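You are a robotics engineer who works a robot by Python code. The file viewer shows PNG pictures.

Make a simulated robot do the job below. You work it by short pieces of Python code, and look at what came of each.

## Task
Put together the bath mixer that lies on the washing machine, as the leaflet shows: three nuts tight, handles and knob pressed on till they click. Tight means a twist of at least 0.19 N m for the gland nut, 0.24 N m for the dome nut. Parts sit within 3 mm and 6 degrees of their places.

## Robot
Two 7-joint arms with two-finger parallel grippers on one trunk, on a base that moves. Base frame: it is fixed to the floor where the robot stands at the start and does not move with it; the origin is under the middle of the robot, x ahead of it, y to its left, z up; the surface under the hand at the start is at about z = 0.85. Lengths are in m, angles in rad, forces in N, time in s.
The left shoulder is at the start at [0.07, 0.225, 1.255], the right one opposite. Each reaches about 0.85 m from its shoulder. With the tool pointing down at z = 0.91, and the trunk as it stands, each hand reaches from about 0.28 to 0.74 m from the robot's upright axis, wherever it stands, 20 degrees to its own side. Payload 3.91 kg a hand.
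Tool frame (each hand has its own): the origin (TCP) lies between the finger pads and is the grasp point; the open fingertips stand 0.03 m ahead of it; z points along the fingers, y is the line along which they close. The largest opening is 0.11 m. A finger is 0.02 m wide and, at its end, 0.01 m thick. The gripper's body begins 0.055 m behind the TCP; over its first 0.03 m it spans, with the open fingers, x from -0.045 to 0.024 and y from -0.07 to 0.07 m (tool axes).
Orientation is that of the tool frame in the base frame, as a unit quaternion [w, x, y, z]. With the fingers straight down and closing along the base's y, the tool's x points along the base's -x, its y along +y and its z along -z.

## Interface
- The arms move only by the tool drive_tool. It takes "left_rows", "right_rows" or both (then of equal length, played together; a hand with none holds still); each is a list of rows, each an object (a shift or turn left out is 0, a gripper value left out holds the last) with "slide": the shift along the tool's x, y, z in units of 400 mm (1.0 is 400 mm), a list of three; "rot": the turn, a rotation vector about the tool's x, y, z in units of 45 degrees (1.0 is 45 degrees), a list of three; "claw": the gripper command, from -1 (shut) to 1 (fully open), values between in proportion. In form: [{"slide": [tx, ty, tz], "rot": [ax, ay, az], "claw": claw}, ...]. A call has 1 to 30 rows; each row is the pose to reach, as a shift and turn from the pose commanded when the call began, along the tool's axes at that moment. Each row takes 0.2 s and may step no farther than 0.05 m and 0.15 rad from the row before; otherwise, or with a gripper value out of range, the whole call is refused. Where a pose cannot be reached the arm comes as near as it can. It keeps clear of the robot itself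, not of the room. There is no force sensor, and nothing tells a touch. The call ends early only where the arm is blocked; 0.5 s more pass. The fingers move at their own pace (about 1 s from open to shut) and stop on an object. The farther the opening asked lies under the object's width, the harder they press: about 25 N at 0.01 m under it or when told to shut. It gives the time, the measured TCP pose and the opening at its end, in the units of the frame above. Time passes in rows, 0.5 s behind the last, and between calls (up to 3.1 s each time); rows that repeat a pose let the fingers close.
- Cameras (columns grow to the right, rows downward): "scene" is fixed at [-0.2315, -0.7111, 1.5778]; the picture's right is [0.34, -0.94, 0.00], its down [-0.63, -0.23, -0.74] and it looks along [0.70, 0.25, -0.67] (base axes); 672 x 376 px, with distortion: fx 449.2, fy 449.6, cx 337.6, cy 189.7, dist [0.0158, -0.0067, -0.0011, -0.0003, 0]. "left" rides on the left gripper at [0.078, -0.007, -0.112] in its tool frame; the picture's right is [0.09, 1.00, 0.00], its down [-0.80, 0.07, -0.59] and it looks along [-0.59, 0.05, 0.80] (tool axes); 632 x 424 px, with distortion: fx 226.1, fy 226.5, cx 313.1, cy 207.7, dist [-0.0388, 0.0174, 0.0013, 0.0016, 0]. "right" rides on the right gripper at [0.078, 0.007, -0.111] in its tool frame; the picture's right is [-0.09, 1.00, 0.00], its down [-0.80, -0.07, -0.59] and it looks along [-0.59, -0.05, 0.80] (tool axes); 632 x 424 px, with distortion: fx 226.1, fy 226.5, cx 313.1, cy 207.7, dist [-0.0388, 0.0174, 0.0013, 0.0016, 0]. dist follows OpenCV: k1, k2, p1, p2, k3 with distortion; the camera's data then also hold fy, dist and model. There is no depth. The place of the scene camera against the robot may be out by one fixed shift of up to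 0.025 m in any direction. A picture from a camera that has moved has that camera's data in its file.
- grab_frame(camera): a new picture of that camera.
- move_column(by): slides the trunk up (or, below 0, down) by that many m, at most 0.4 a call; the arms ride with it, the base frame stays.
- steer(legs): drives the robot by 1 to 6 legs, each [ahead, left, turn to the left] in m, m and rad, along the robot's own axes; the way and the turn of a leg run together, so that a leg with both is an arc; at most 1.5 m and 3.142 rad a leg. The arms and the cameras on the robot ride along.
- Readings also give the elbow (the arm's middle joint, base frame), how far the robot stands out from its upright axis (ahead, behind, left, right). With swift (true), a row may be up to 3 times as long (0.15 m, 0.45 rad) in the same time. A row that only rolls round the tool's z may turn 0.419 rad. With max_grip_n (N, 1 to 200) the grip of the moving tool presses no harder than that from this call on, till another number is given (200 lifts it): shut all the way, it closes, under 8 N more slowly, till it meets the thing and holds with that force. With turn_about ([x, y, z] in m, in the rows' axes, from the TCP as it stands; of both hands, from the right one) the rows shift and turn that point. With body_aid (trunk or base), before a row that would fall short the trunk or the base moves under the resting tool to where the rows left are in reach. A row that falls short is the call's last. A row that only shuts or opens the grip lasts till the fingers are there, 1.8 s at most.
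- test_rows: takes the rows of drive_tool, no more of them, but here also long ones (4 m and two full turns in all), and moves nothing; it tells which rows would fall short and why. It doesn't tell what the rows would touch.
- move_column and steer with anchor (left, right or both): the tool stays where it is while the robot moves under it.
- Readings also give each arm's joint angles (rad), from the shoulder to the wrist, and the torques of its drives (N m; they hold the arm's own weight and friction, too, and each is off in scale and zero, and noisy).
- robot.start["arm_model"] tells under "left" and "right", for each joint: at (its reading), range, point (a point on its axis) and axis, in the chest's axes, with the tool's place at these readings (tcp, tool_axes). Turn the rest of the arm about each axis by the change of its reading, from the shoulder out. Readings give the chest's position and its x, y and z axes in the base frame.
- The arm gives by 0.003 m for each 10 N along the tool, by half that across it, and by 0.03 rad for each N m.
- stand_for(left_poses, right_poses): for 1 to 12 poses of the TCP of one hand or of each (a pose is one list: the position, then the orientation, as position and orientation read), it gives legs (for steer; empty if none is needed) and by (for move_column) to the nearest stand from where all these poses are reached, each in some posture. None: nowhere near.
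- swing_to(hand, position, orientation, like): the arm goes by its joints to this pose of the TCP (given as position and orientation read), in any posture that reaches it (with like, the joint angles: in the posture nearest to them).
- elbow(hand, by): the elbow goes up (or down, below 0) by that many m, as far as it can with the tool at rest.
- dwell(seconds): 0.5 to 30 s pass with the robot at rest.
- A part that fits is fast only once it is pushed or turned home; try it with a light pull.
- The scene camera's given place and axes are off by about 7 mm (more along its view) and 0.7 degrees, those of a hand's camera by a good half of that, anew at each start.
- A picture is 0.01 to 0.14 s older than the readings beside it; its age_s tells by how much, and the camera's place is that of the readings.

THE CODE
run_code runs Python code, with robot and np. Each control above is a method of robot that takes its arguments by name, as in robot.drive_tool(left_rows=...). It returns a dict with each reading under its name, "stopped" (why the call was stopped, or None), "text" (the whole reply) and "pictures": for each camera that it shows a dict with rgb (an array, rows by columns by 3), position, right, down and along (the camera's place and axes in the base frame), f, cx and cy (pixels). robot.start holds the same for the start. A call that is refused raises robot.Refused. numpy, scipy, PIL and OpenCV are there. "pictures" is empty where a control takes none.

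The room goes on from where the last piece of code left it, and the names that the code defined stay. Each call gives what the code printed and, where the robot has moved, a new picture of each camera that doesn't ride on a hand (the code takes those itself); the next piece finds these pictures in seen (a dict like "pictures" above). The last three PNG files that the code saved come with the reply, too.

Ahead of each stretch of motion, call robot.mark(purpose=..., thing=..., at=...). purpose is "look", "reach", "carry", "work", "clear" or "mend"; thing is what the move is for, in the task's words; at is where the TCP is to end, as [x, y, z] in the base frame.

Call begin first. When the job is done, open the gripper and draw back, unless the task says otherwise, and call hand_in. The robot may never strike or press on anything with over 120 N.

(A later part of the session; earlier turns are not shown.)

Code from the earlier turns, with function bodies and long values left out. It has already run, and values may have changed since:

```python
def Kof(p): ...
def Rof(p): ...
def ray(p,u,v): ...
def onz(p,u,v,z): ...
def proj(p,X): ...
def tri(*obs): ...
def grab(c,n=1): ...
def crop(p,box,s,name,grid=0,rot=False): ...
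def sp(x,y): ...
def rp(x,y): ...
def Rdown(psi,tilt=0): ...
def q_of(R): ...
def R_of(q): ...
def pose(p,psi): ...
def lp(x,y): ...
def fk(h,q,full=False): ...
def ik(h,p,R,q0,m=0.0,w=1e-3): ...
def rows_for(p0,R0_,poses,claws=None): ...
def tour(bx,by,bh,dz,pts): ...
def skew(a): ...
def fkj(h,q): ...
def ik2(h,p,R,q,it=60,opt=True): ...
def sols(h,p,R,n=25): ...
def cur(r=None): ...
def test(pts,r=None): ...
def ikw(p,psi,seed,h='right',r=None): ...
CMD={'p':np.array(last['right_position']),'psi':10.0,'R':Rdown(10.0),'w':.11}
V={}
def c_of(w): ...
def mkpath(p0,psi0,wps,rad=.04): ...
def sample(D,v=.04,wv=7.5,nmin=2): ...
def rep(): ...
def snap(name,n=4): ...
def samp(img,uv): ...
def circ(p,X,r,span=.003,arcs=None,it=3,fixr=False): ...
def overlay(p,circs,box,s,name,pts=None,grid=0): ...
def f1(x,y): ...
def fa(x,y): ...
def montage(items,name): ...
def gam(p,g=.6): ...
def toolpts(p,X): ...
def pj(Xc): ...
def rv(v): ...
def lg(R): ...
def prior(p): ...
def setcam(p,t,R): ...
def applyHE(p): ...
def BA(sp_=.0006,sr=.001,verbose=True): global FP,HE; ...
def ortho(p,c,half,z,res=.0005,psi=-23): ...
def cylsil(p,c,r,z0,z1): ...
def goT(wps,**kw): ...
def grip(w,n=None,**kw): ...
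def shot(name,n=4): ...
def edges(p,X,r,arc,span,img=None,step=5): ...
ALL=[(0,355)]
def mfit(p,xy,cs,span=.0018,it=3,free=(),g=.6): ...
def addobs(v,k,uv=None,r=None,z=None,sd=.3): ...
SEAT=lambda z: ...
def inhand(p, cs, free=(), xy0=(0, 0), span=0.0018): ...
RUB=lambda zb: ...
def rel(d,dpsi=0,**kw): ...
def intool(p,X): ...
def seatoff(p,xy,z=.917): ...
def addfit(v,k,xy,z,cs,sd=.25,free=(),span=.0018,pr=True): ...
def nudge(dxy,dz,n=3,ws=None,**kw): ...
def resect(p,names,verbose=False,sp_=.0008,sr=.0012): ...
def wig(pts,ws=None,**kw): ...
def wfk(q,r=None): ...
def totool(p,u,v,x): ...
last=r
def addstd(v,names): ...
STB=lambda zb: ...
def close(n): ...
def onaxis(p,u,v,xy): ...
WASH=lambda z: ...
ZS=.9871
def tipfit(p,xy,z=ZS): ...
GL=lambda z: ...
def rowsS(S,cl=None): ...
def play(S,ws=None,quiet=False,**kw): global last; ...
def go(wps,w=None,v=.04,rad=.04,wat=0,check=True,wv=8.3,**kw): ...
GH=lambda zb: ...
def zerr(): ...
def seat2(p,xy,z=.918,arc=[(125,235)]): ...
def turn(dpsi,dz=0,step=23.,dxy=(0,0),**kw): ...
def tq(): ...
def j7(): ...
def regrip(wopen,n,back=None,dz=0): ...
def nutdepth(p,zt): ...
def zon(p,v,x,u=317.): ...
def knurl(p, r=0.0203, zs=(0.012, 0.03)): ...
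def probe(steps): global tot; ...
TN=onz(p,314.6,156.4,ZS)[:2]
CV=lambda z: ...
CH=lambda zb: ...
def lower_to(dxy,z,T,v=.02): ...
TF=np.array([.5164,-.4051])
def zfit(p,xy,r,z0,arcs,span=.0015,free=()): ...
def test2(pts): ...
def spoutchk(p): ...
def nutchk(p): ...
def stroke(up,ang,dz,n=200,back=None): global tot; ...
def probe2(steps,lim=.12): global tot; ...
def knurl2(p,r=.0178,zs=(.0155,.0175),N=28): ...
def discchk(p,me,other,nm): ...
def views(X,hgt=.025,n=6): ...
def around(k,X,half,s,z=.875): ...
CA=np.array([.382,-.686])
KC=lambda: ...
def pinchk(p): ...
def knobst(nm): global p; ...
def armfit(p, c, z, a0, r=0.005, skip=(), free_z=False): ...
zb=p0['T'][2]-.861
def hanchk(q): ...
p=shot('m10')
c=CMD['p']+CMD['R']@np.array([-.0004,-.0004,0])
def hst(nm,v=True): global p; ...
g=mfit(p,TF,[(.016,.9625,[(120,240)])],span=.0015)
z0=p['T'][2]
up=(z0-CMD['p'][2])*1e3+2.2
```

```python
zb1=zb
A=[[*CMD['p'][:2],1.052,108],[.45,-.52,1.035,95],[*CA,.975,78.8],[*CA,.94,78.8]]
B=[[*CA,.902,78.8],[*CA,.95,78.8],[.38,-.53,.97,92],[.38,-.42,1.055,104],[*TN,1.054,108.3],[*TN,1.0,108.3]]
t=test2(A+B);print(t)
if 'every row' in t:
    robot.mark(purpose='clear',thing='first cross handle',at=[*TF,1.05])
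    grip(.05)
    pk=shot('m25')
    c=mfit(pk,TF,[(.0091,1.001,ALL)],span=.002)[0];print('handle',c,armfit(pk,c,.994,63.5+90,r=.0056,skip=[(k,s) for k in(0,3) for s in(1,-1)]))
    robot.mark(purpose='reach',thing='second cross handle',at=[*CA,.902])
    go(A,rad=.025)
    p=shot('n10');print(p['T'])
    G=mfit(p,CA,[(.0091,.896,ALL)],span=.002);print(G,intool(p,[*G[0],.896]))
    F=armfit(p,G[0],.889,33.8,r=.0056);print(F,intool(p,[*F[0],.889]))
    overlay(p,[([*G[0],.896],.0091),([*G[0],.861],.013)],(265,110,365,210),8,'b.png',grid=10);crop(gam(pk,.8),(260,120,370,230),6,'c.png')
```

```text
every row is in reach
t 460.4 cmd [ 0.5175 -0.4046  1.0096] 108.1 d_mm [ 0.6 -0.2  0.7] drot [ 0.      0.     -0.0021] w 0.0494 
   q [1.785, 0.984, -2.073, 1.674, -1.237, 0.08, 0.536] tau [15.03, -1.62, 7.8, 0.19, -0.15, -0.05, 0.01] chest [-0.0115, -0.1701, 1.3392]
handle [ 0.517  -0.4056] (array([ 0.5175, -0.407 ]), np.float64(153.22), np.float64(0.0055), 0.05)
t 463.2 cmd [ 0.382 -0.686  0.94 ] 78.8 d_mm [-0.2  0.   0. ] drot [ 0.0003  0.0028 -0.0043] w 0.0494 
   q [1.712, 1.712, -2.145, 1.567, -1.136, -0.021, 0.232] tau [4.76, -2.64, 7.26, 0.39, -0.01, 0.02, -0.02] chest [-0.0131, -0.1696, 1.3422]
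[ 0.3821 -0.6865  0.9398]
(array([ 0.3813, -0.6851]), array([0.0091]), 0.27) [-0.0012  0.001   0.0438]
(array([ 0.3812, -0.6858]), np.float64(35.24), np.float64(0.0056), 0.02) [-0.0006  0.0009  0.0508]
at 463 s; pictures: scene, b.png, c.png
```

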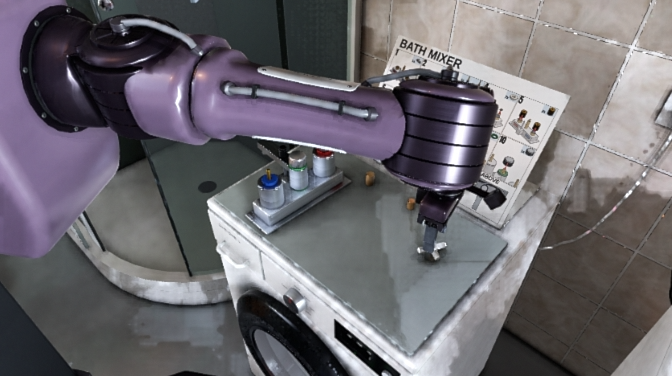

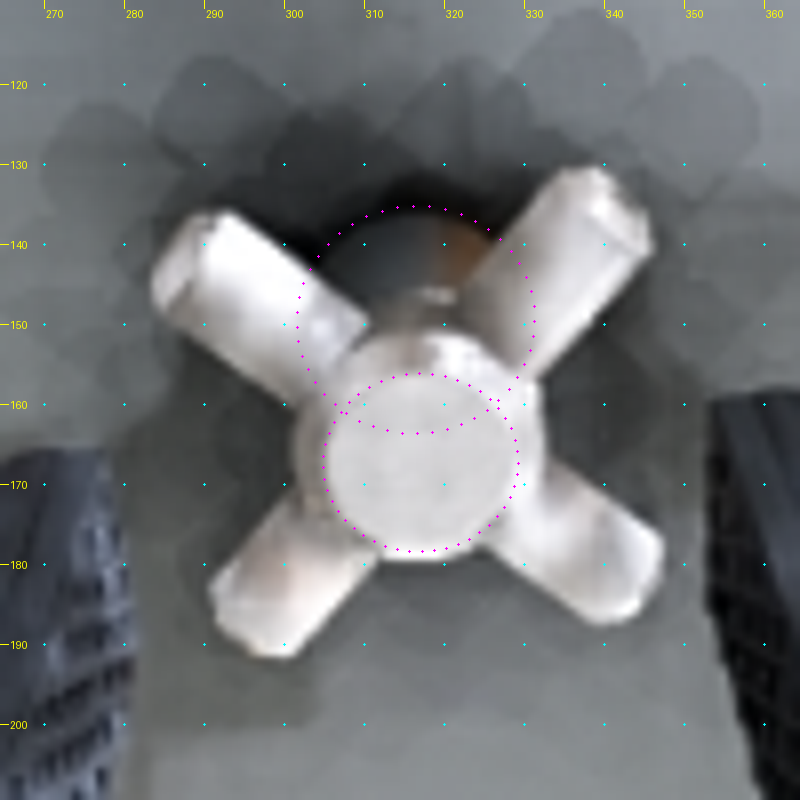

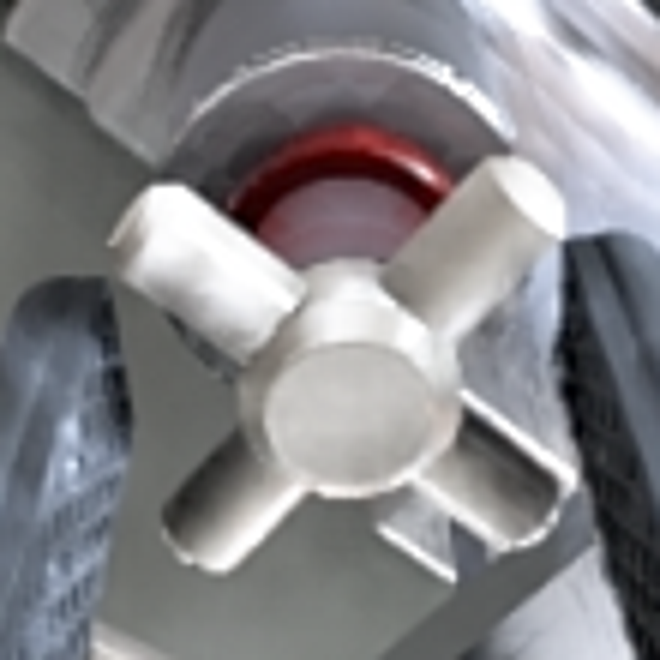

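```python
psi=F[1]+45-.2;d=(intool(p,[*F[0],.889])+intool(p,[*G[0],.896]))[:2]/2;print(psi,d)
c=CMD['p']+CMD['R']@np.r_[d*.8,0];dz=.902-p['T'][2]
go([[*(c+[0,0,dz*.2]),psi],[*(c+[0,0,dz]),psi]],v=.015,rad=.002);print(zerr())
close(200)
p0=shot('n11')
robot.mark(purpose='carry',thing='second cross handle',at=[*TN,1.007])
go([[*(CMD['p']+[0,0,.016]),psi],[*(CMD['p']+[0,.025,.024]),psi+2]],v=.011,rad=.008)
p=shot('n12');print(p0['T'],p['T']);zb=p0['T'][2]-.861
hanchk(p0);hanchk(p)
montage([(gam(p0,.8),(255,125,375,235),5),(gam(p,.8),(255,125,375,235),5)],'a.png')
```

```text
80.04 [-0.0009  0.001 ]
t 464.5 cmd [ 0.3814 -0.6851  0.9022] 80.0 d_mm [-0.5  0.   1.2] drot [ 0.0026 -0.0031 -0.0003] w 0.0494 
   q [1.634, 1.641, -2.232, 1.522, -0.967, 0.024, 0.241] tau [5.69, -0.17, 6.83, 0.53, -0.06, -0.1, -0.01] chest [-0.013, -0.1699, 1.3422]
1.2012951928969118
t 465.7 cmd [ 0.3814 -0.6851  0.9022] 80.0 d_mm [-0.8  0.2  1. ] drot [ 0.0041 -0.0018 -0.0003] w 0.0336 
   q [1.632, 1.639, -2.232, 1.52, -0.967, 0.026, 0.243] tau [5.58, -1.42, 6.68, 0.6, -0.07, 0.13, -0.04] chest [-0.0132, -0.1699, 1.3422]
t 467.3 cmd [ 0.3814 -0.6601  0.9262] 82.0 d_mm [-0.1  0.3  0.6] drot [-0.003  -0.0026 -0.0012] w 0.0336 
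   q [1.655, 1.688, -2.15, 1.637, -1.072, -0.045, 0.257] tau [4.97, -1.57, 7.17, 0.63, -0.02, 0.02, 0.01] chest [-0.0132, -0.1698, 1.3422]
[ 0.381  -0.6859  0.9026] [ 0.3817 -0.6602  0.9268]
top [-0.0011  0.0004] 0.25 base [-0.0012  0.0003] 0.09 arms [0.0004 0.0008] world angle 36.1 in tool 46.1 0.04
top [-0.0007  0.0003] 0.23 base [-0.0005  0.0022] 0.2 arms [0.0003 0.0009] world angle 38.4 in tool 46.4 0.05
at 467 s; pictures: scene, a.png
```

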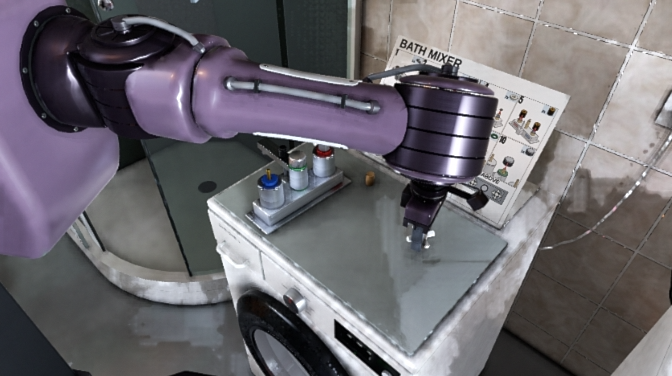

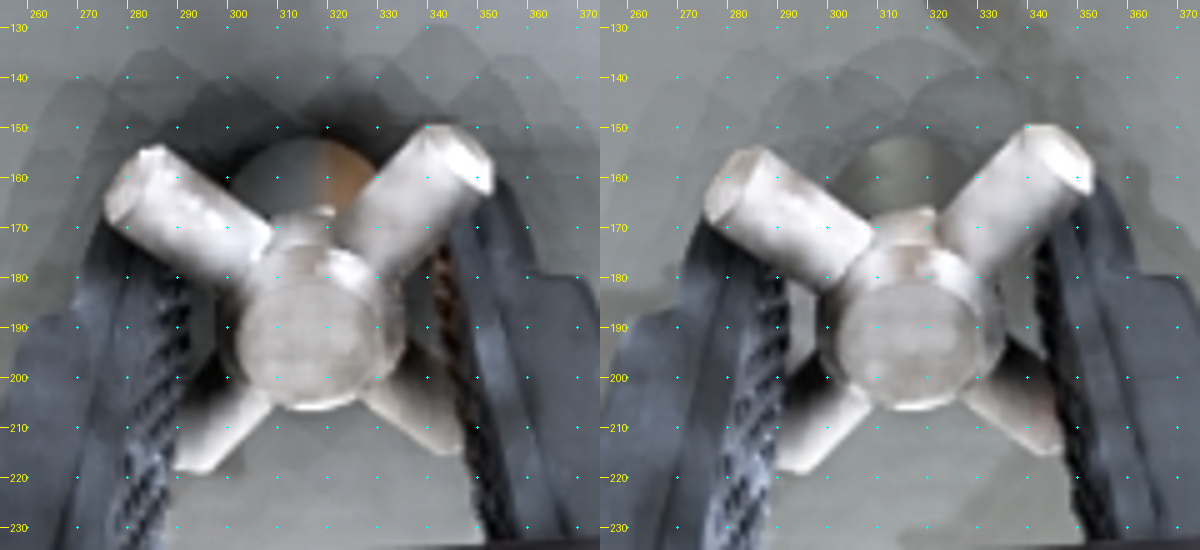

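```python
tg=TN+[.0007,0]
go([[.38,-.53,.965,93],[.38,-.42,1.057,104],[*tg,1.055,107.7],[*tg,1.0318,107.7]],rad=.025,v=.027)
p=shot('n13');print(p['T']);hanchk(p)
g=mfit(p,TN,[(.016,.9625,[(120,240)])],span=.0015);print('disc',intool(p,[*g[0],.96]),g[2])
g2=mfit(p,TN,[(.0245,.957,[(110,250)])],span=.0015);print('cover',intool(p,[*g2[0],.96]),g2[2]);print('kin',intool(p,[*TN,ZS]))
crop(p,(0,0,632,424),2,'a.png');overlay(gam(p,.8),[([*TN,.9625],.016),([*TN,.957],.0245)],(265,105,365,215),9,'b.png')
```

```text
t 471.3 cmd [ 0.3826 -0.338   1.0318] 107.7 d_mm [-1.1 -0.3  0. ] drot [ 0.      0.     -0.0007] w 0.0336 
   q [1.874, 1.047, -2.1, 2.224, -1.269, -0.042, 0.998] tau [11.22, -1.86, 6.74, 0.68, -0.19, -0.08, 0.01] chest [-0.013, -0.17, 1.345]
[ 0.3817 -0.3381  1.0318]
top [-0.0007  0.0002] 0.13 base [-0.001   0.0001] 0.1 arms [0.0004 0.0004] world angle 63.0 in tool 45.4 0.05
disc [-0.0006 -0.0001  0.0718] 0.17
cover [-0.0003 -0.0001  0.0718] 0.1
kin [-0.0001 -0.0002  0.0447]
at 471 s; pictures: scene, a.png, b.png
```

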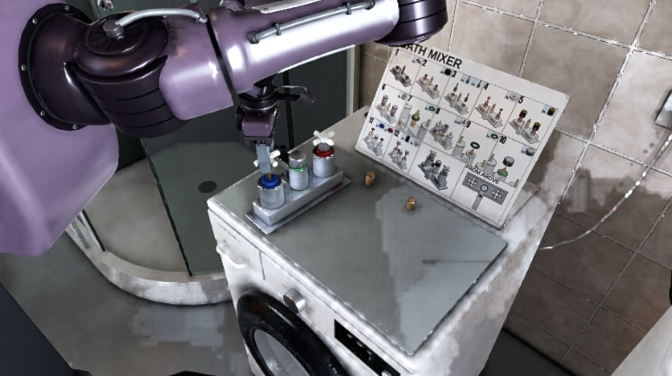

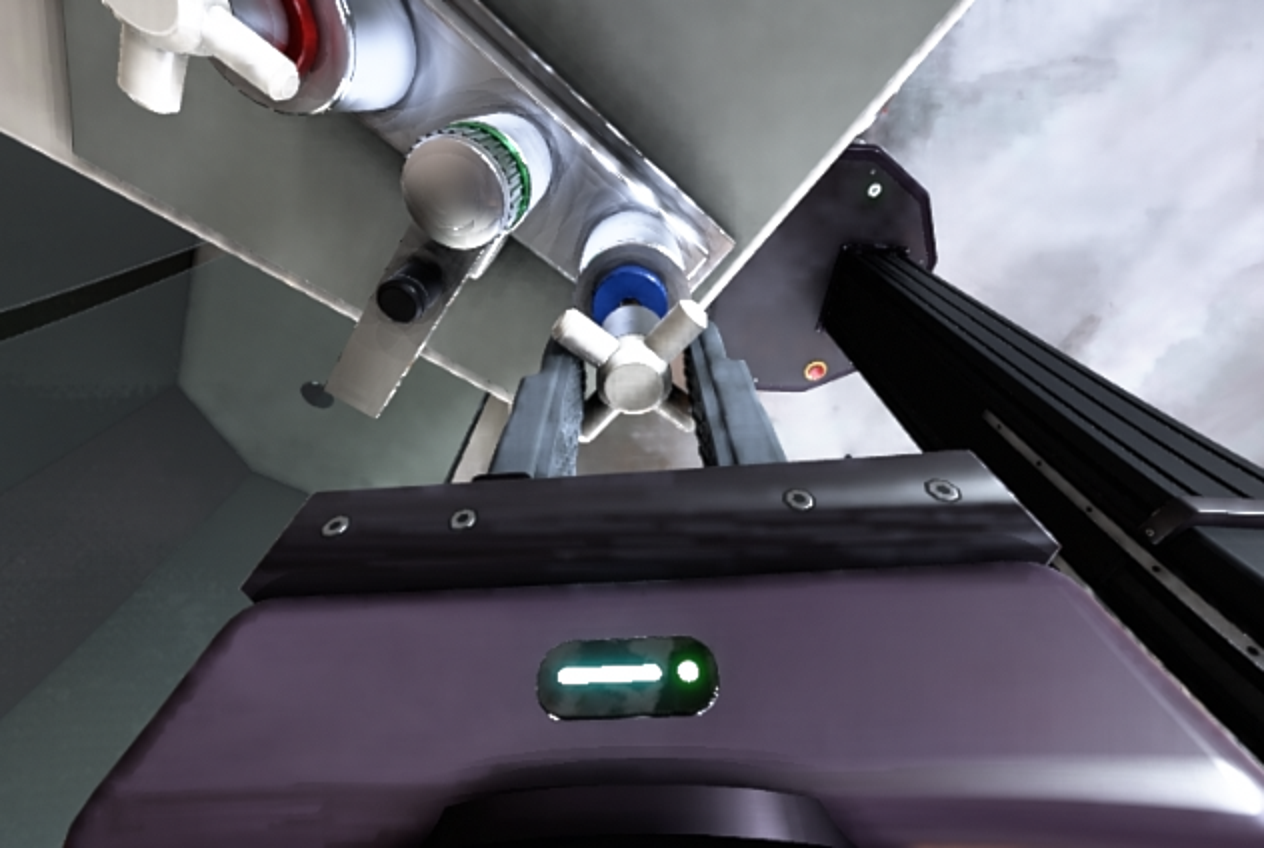

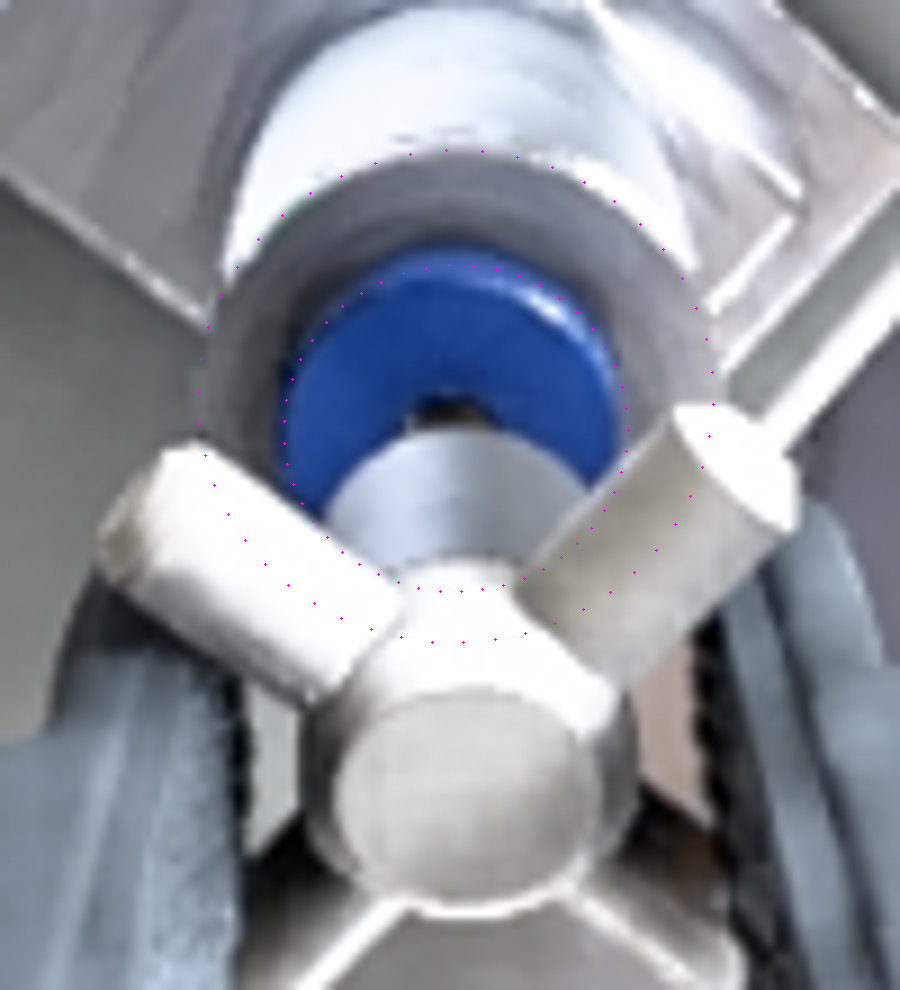

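```python
c=CMD['p']+CMD['R']@np.array([0,-.00045,0])
play(np.array([[*(c+[0,0,-z*1e-3]),108.1] for z in(.5,2.5,5,7.5,10)]),quiet=True)
hst('n14')
g=mfit(p,TN,[(.016,.9625,[(120,240)])],span=.0015);print('disc',intool(p,[*g[0],.96]),g[2])
if zerr()<1.8 and p['T'][2]-zb<.982:
    robot.mark(purpose='work',thing='second cross handle',at=[*TN,1.007])
    wig([(0,0,-z) for z in(3,7,11,14,16.5,19,21,22.5)],quiet=True);hst('n15')
crop(gam(p,.8),(265,115,365,225),8,'b.png',grid=10)
```

```text
T [ 0.3841 -0.3377  1.0221] zerr -0.3 bottom 0.9805 w 0.0337 tau [11.93, -1.13, 6.83, 1.16]
top [-0.0002  0.0002] 0.23 base [-0.001   0.0001] 0.1 arms [0.0003 0.0003] world angle 63.4 in tool 45.2 0.04
disc [-0.0005  0.0012  0.0621] 0.14
T [ 0.3828 -0.3372  1.0064] zerr 7.1 bottom 0.9648 w 0.0337 tau [6.93, -1.84, 3.46, 0.42]
top [-0.0003  0.0002] 0.18 base [-0.0012  0.0002] 0.09 arms [0.0003 0.0004] world angle 63.6 in tool 45.4 0.03
at 474 s; pictures: scene, b.png
```

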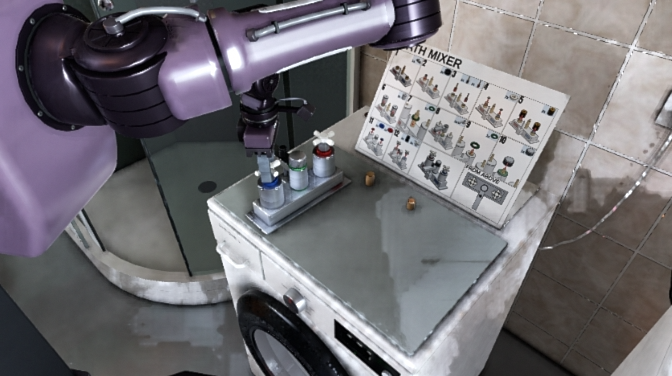

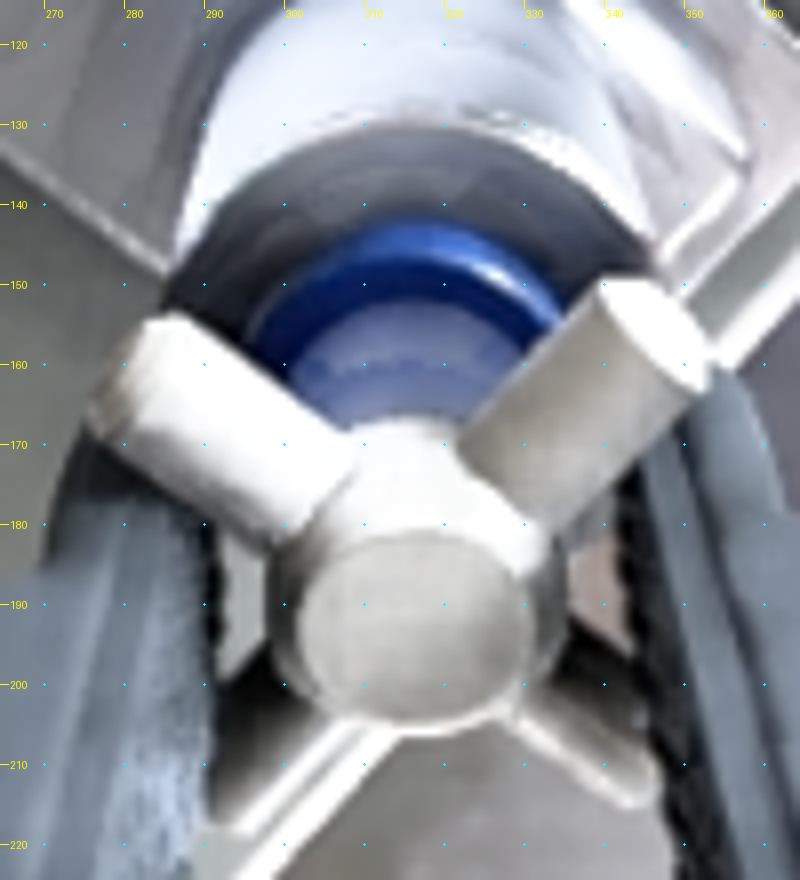

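```python
z0=p['T'][2];up=(z0-CMD['p'][2])*1e3+2.4
wig([(0,0,up*.4),(0,0,up*.75),(0,0,up)],quiet=True);hst('n16')
montage([(gam(V[k],.8),(275,120,355,200),5) for k in('m22','n15','n16')],'b.png')
```

```text
T [ 0.3846 -0.3367  1.0075] zerr -1.9 bottom 0.9659 w 0.0337 tau [13.44, -0.82, 8.07, 1.47]
top [-0.0002  0.0003] 0.24 base [-0.0011  0.0002] 0.11 arms [0.0003 0.0005] world angle 63.6 in tool 45.4 0.03
at 475 s; pictures: scene, b.png
```

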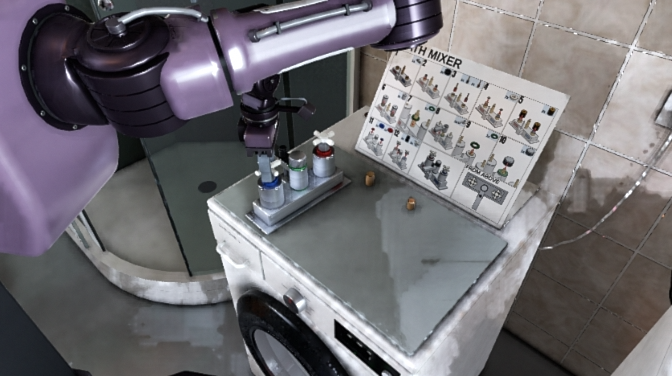

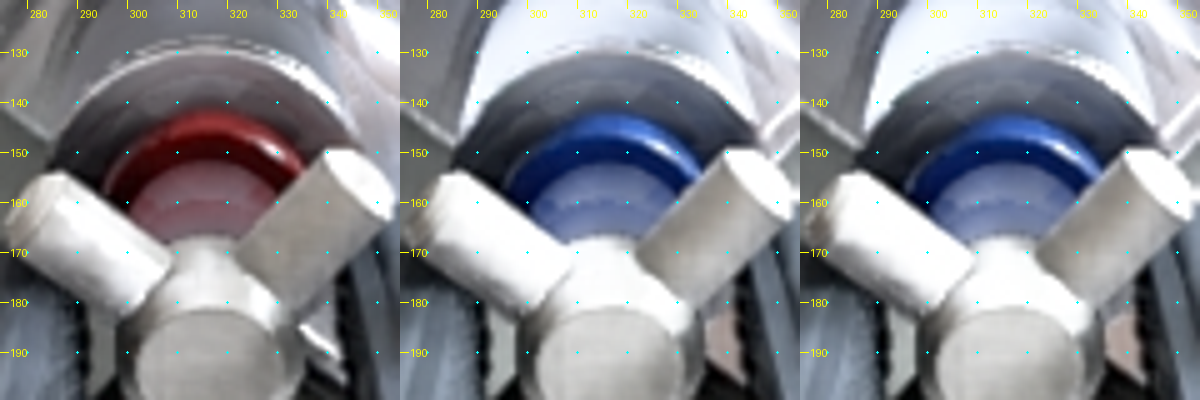

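```python
robot.mark(purpose='clear',thing='bath mixer',at=[.41,-.45,1.12])
grip(.05)
go([[*CMD['p'][:2],1.07,106],[.41,-.45,1.12,63.5]],w=.11,wat=4,rad=.025)
p=shot('fin');print(p['T'])
for nm,t_ in(('hot',TF),('cold',TN)):
    c=mfit(p,t_,[(.0091,1.0005,ALL)],span=.002);print(nm,c,armfit(p,c[0],.9935,63.5,r=.0056))
crop(p,(170,40,470,235),4,'a.png');crop(grab('scene',6),(235,115,365,240),8,'b.png')
```

```text
t 476.0 cmd [ 0.383  -0.3378  1.0088] 108.1 d_mm [1.3 0.  0.3] drot [0.     0.     0.0023] w 0.0495 
   q [1.81, 1.031, -2.114, 2.185, -1.222, -0.093, 0.963] tau [11.33, -1.82, 6.55, 1.08, -0.05, 0.0, -0.01] chest [-0.0126, -0.17, 1.344]
t 478.2 cmd [ 0.41 -0.45  1.12] 63.5 d_mm [-0.5 -0.2  0. ] drot [ 0.0028 -0.0006  0.0017] w 0.1097 
   q [2.62, 1.306, -2.567, 2.162, -1.466, 0.208, 1.377] tau [9.48, -9.27, 7.66, -1.09, -0.18, 0.06, 0.0] chest [-0.013, -0.1711, 1.3417]
[ 0.4101 -0.4502  1.1201]
hot (array([ 0.5163, -0.4054]), array([0.0091]), 0.33) (array([ 0.5154, -0.4071]), np.float64(62.8), np.float64(0.0056), 0.05)
cold (array([ 0.3827, -0.3386]), array([0.0091]), 0.28) (array([ 0.3828, -0.3401]), np.float64(63.29), np.float64(0.0058), 0.06)
at 478 s; pictures: scene, a.png, b.png
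```

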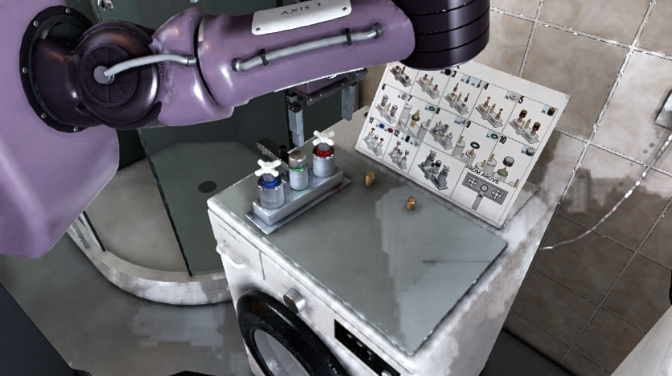

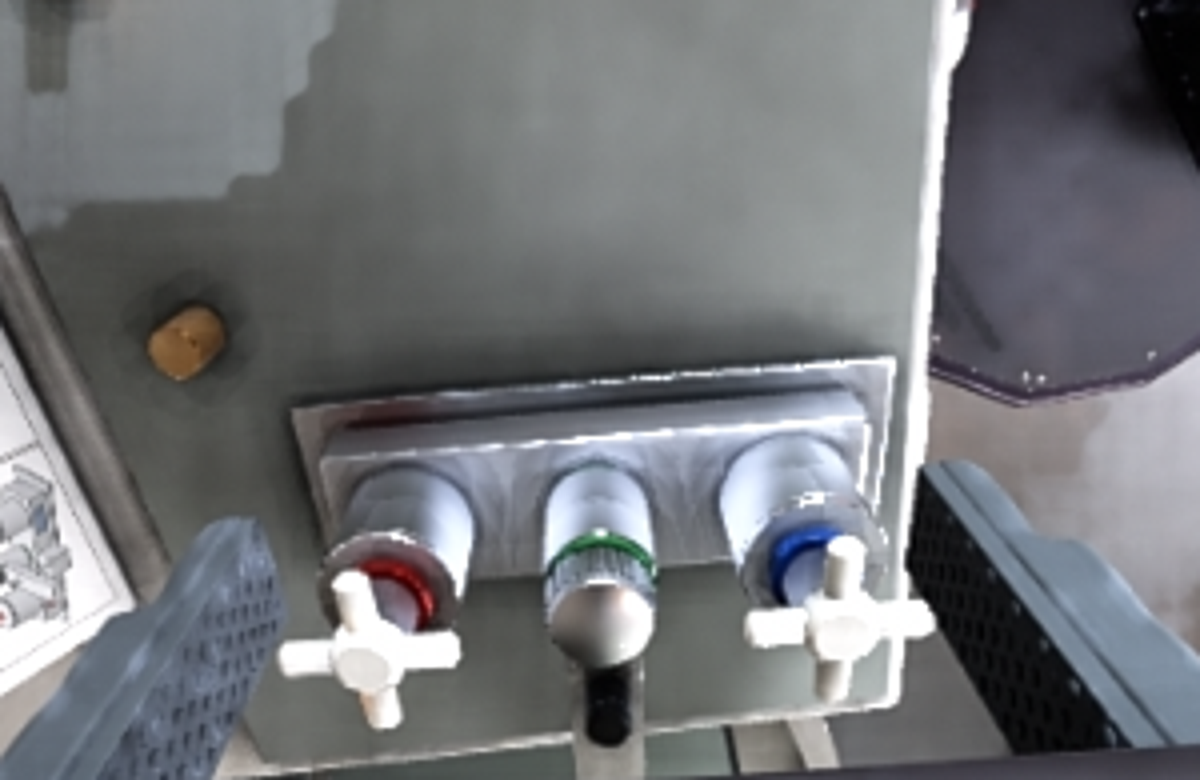

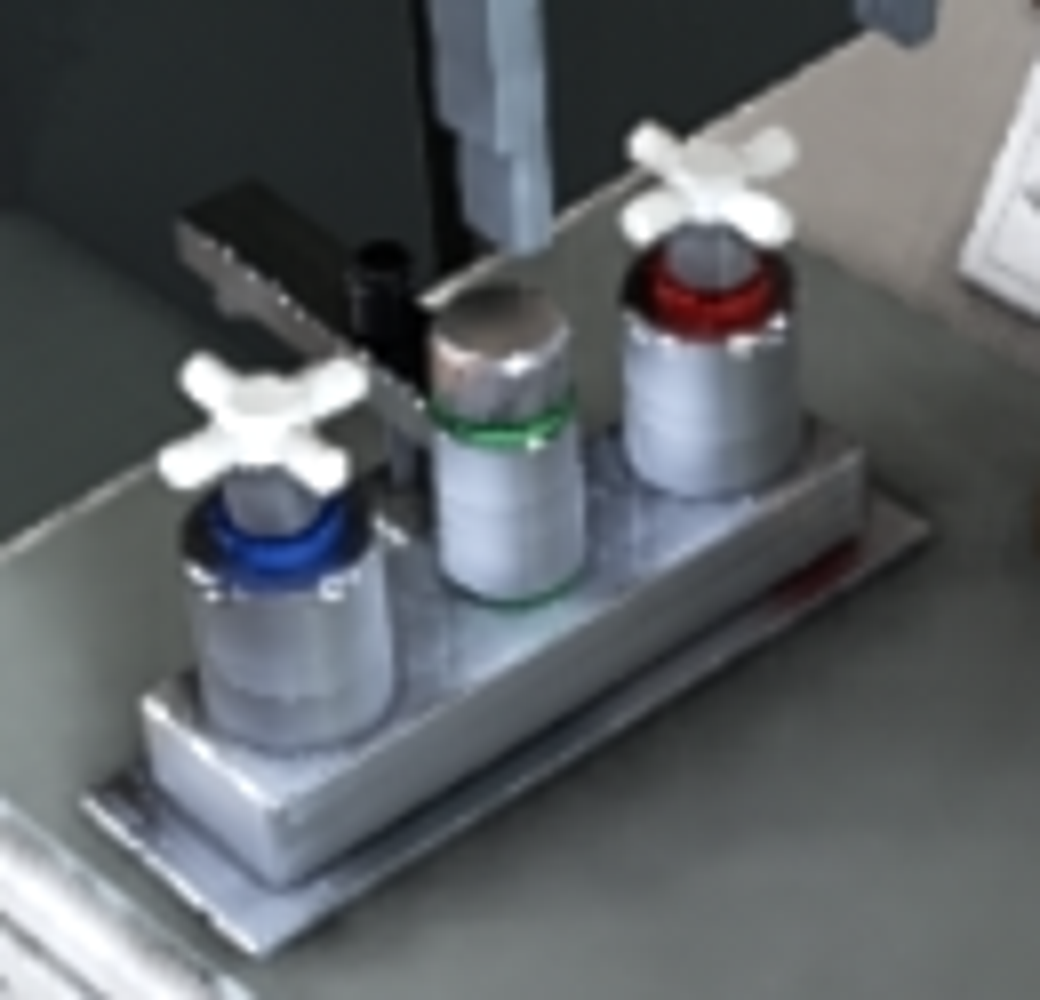

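```python
crop(gam(V['u1'],.9),(395,165,505,240),9,'a.png')
crop(gam(V['t1'],.9),(155,170,235,250),10,'b.png')
crop(gam(V['n13'],.7),(40,0,200,70),7,'c.png')
```

```text
at 478 s; pictures: a.png, b.png, c.png
```

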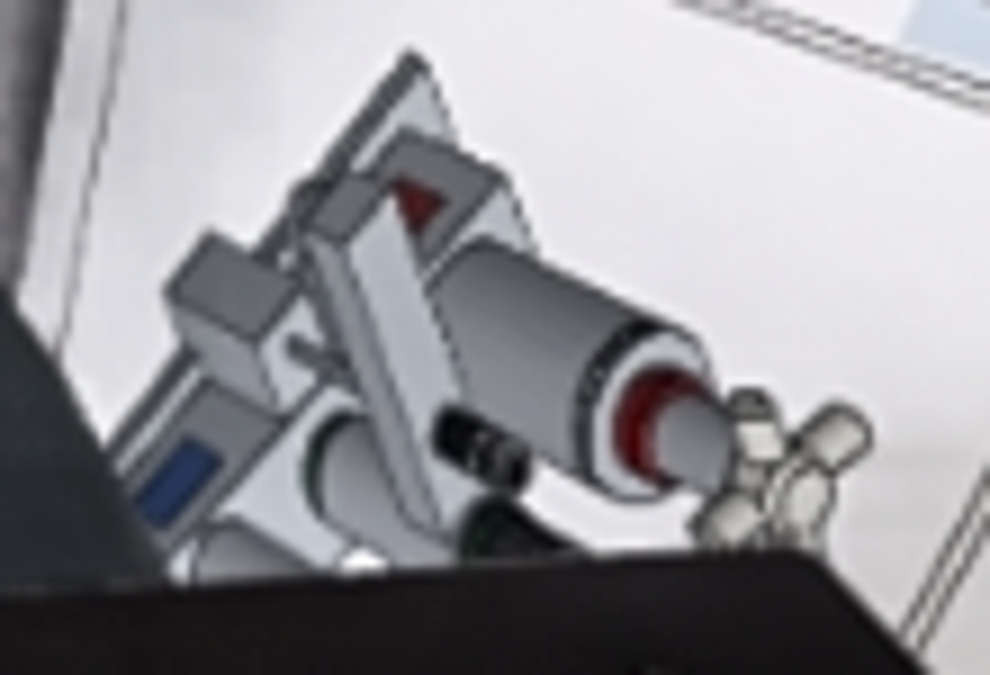

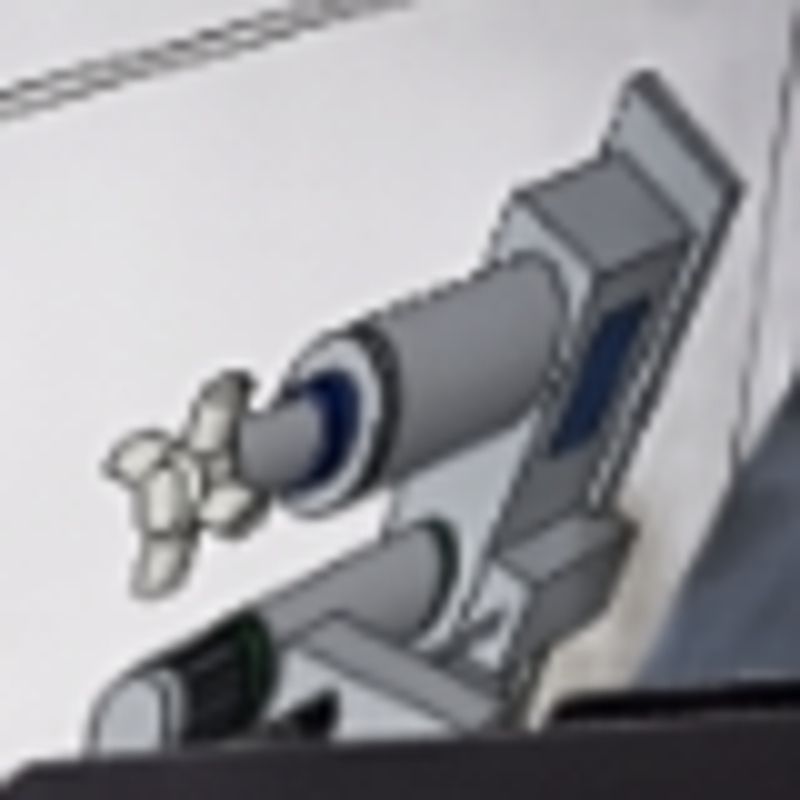

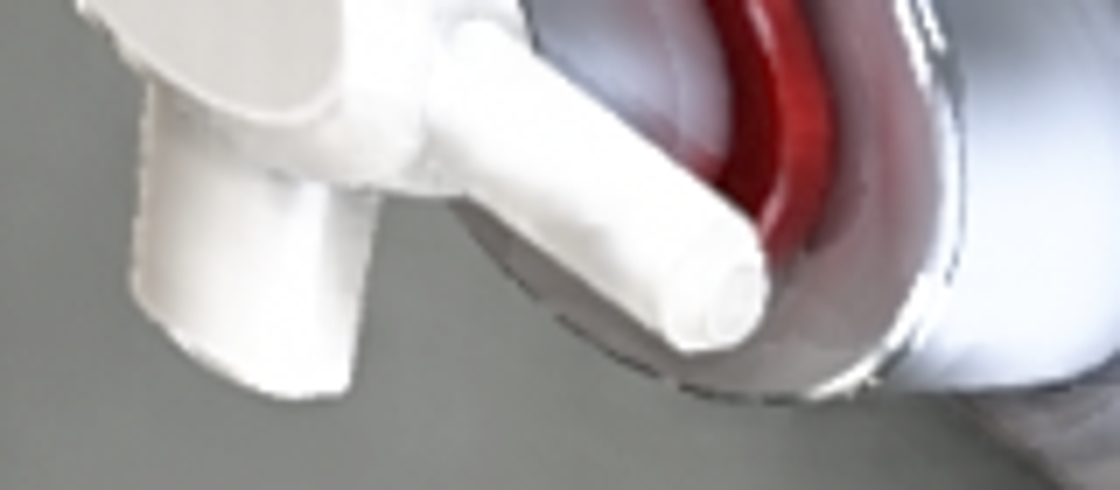

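Request:
hand_in()

```text
Handed in.
```

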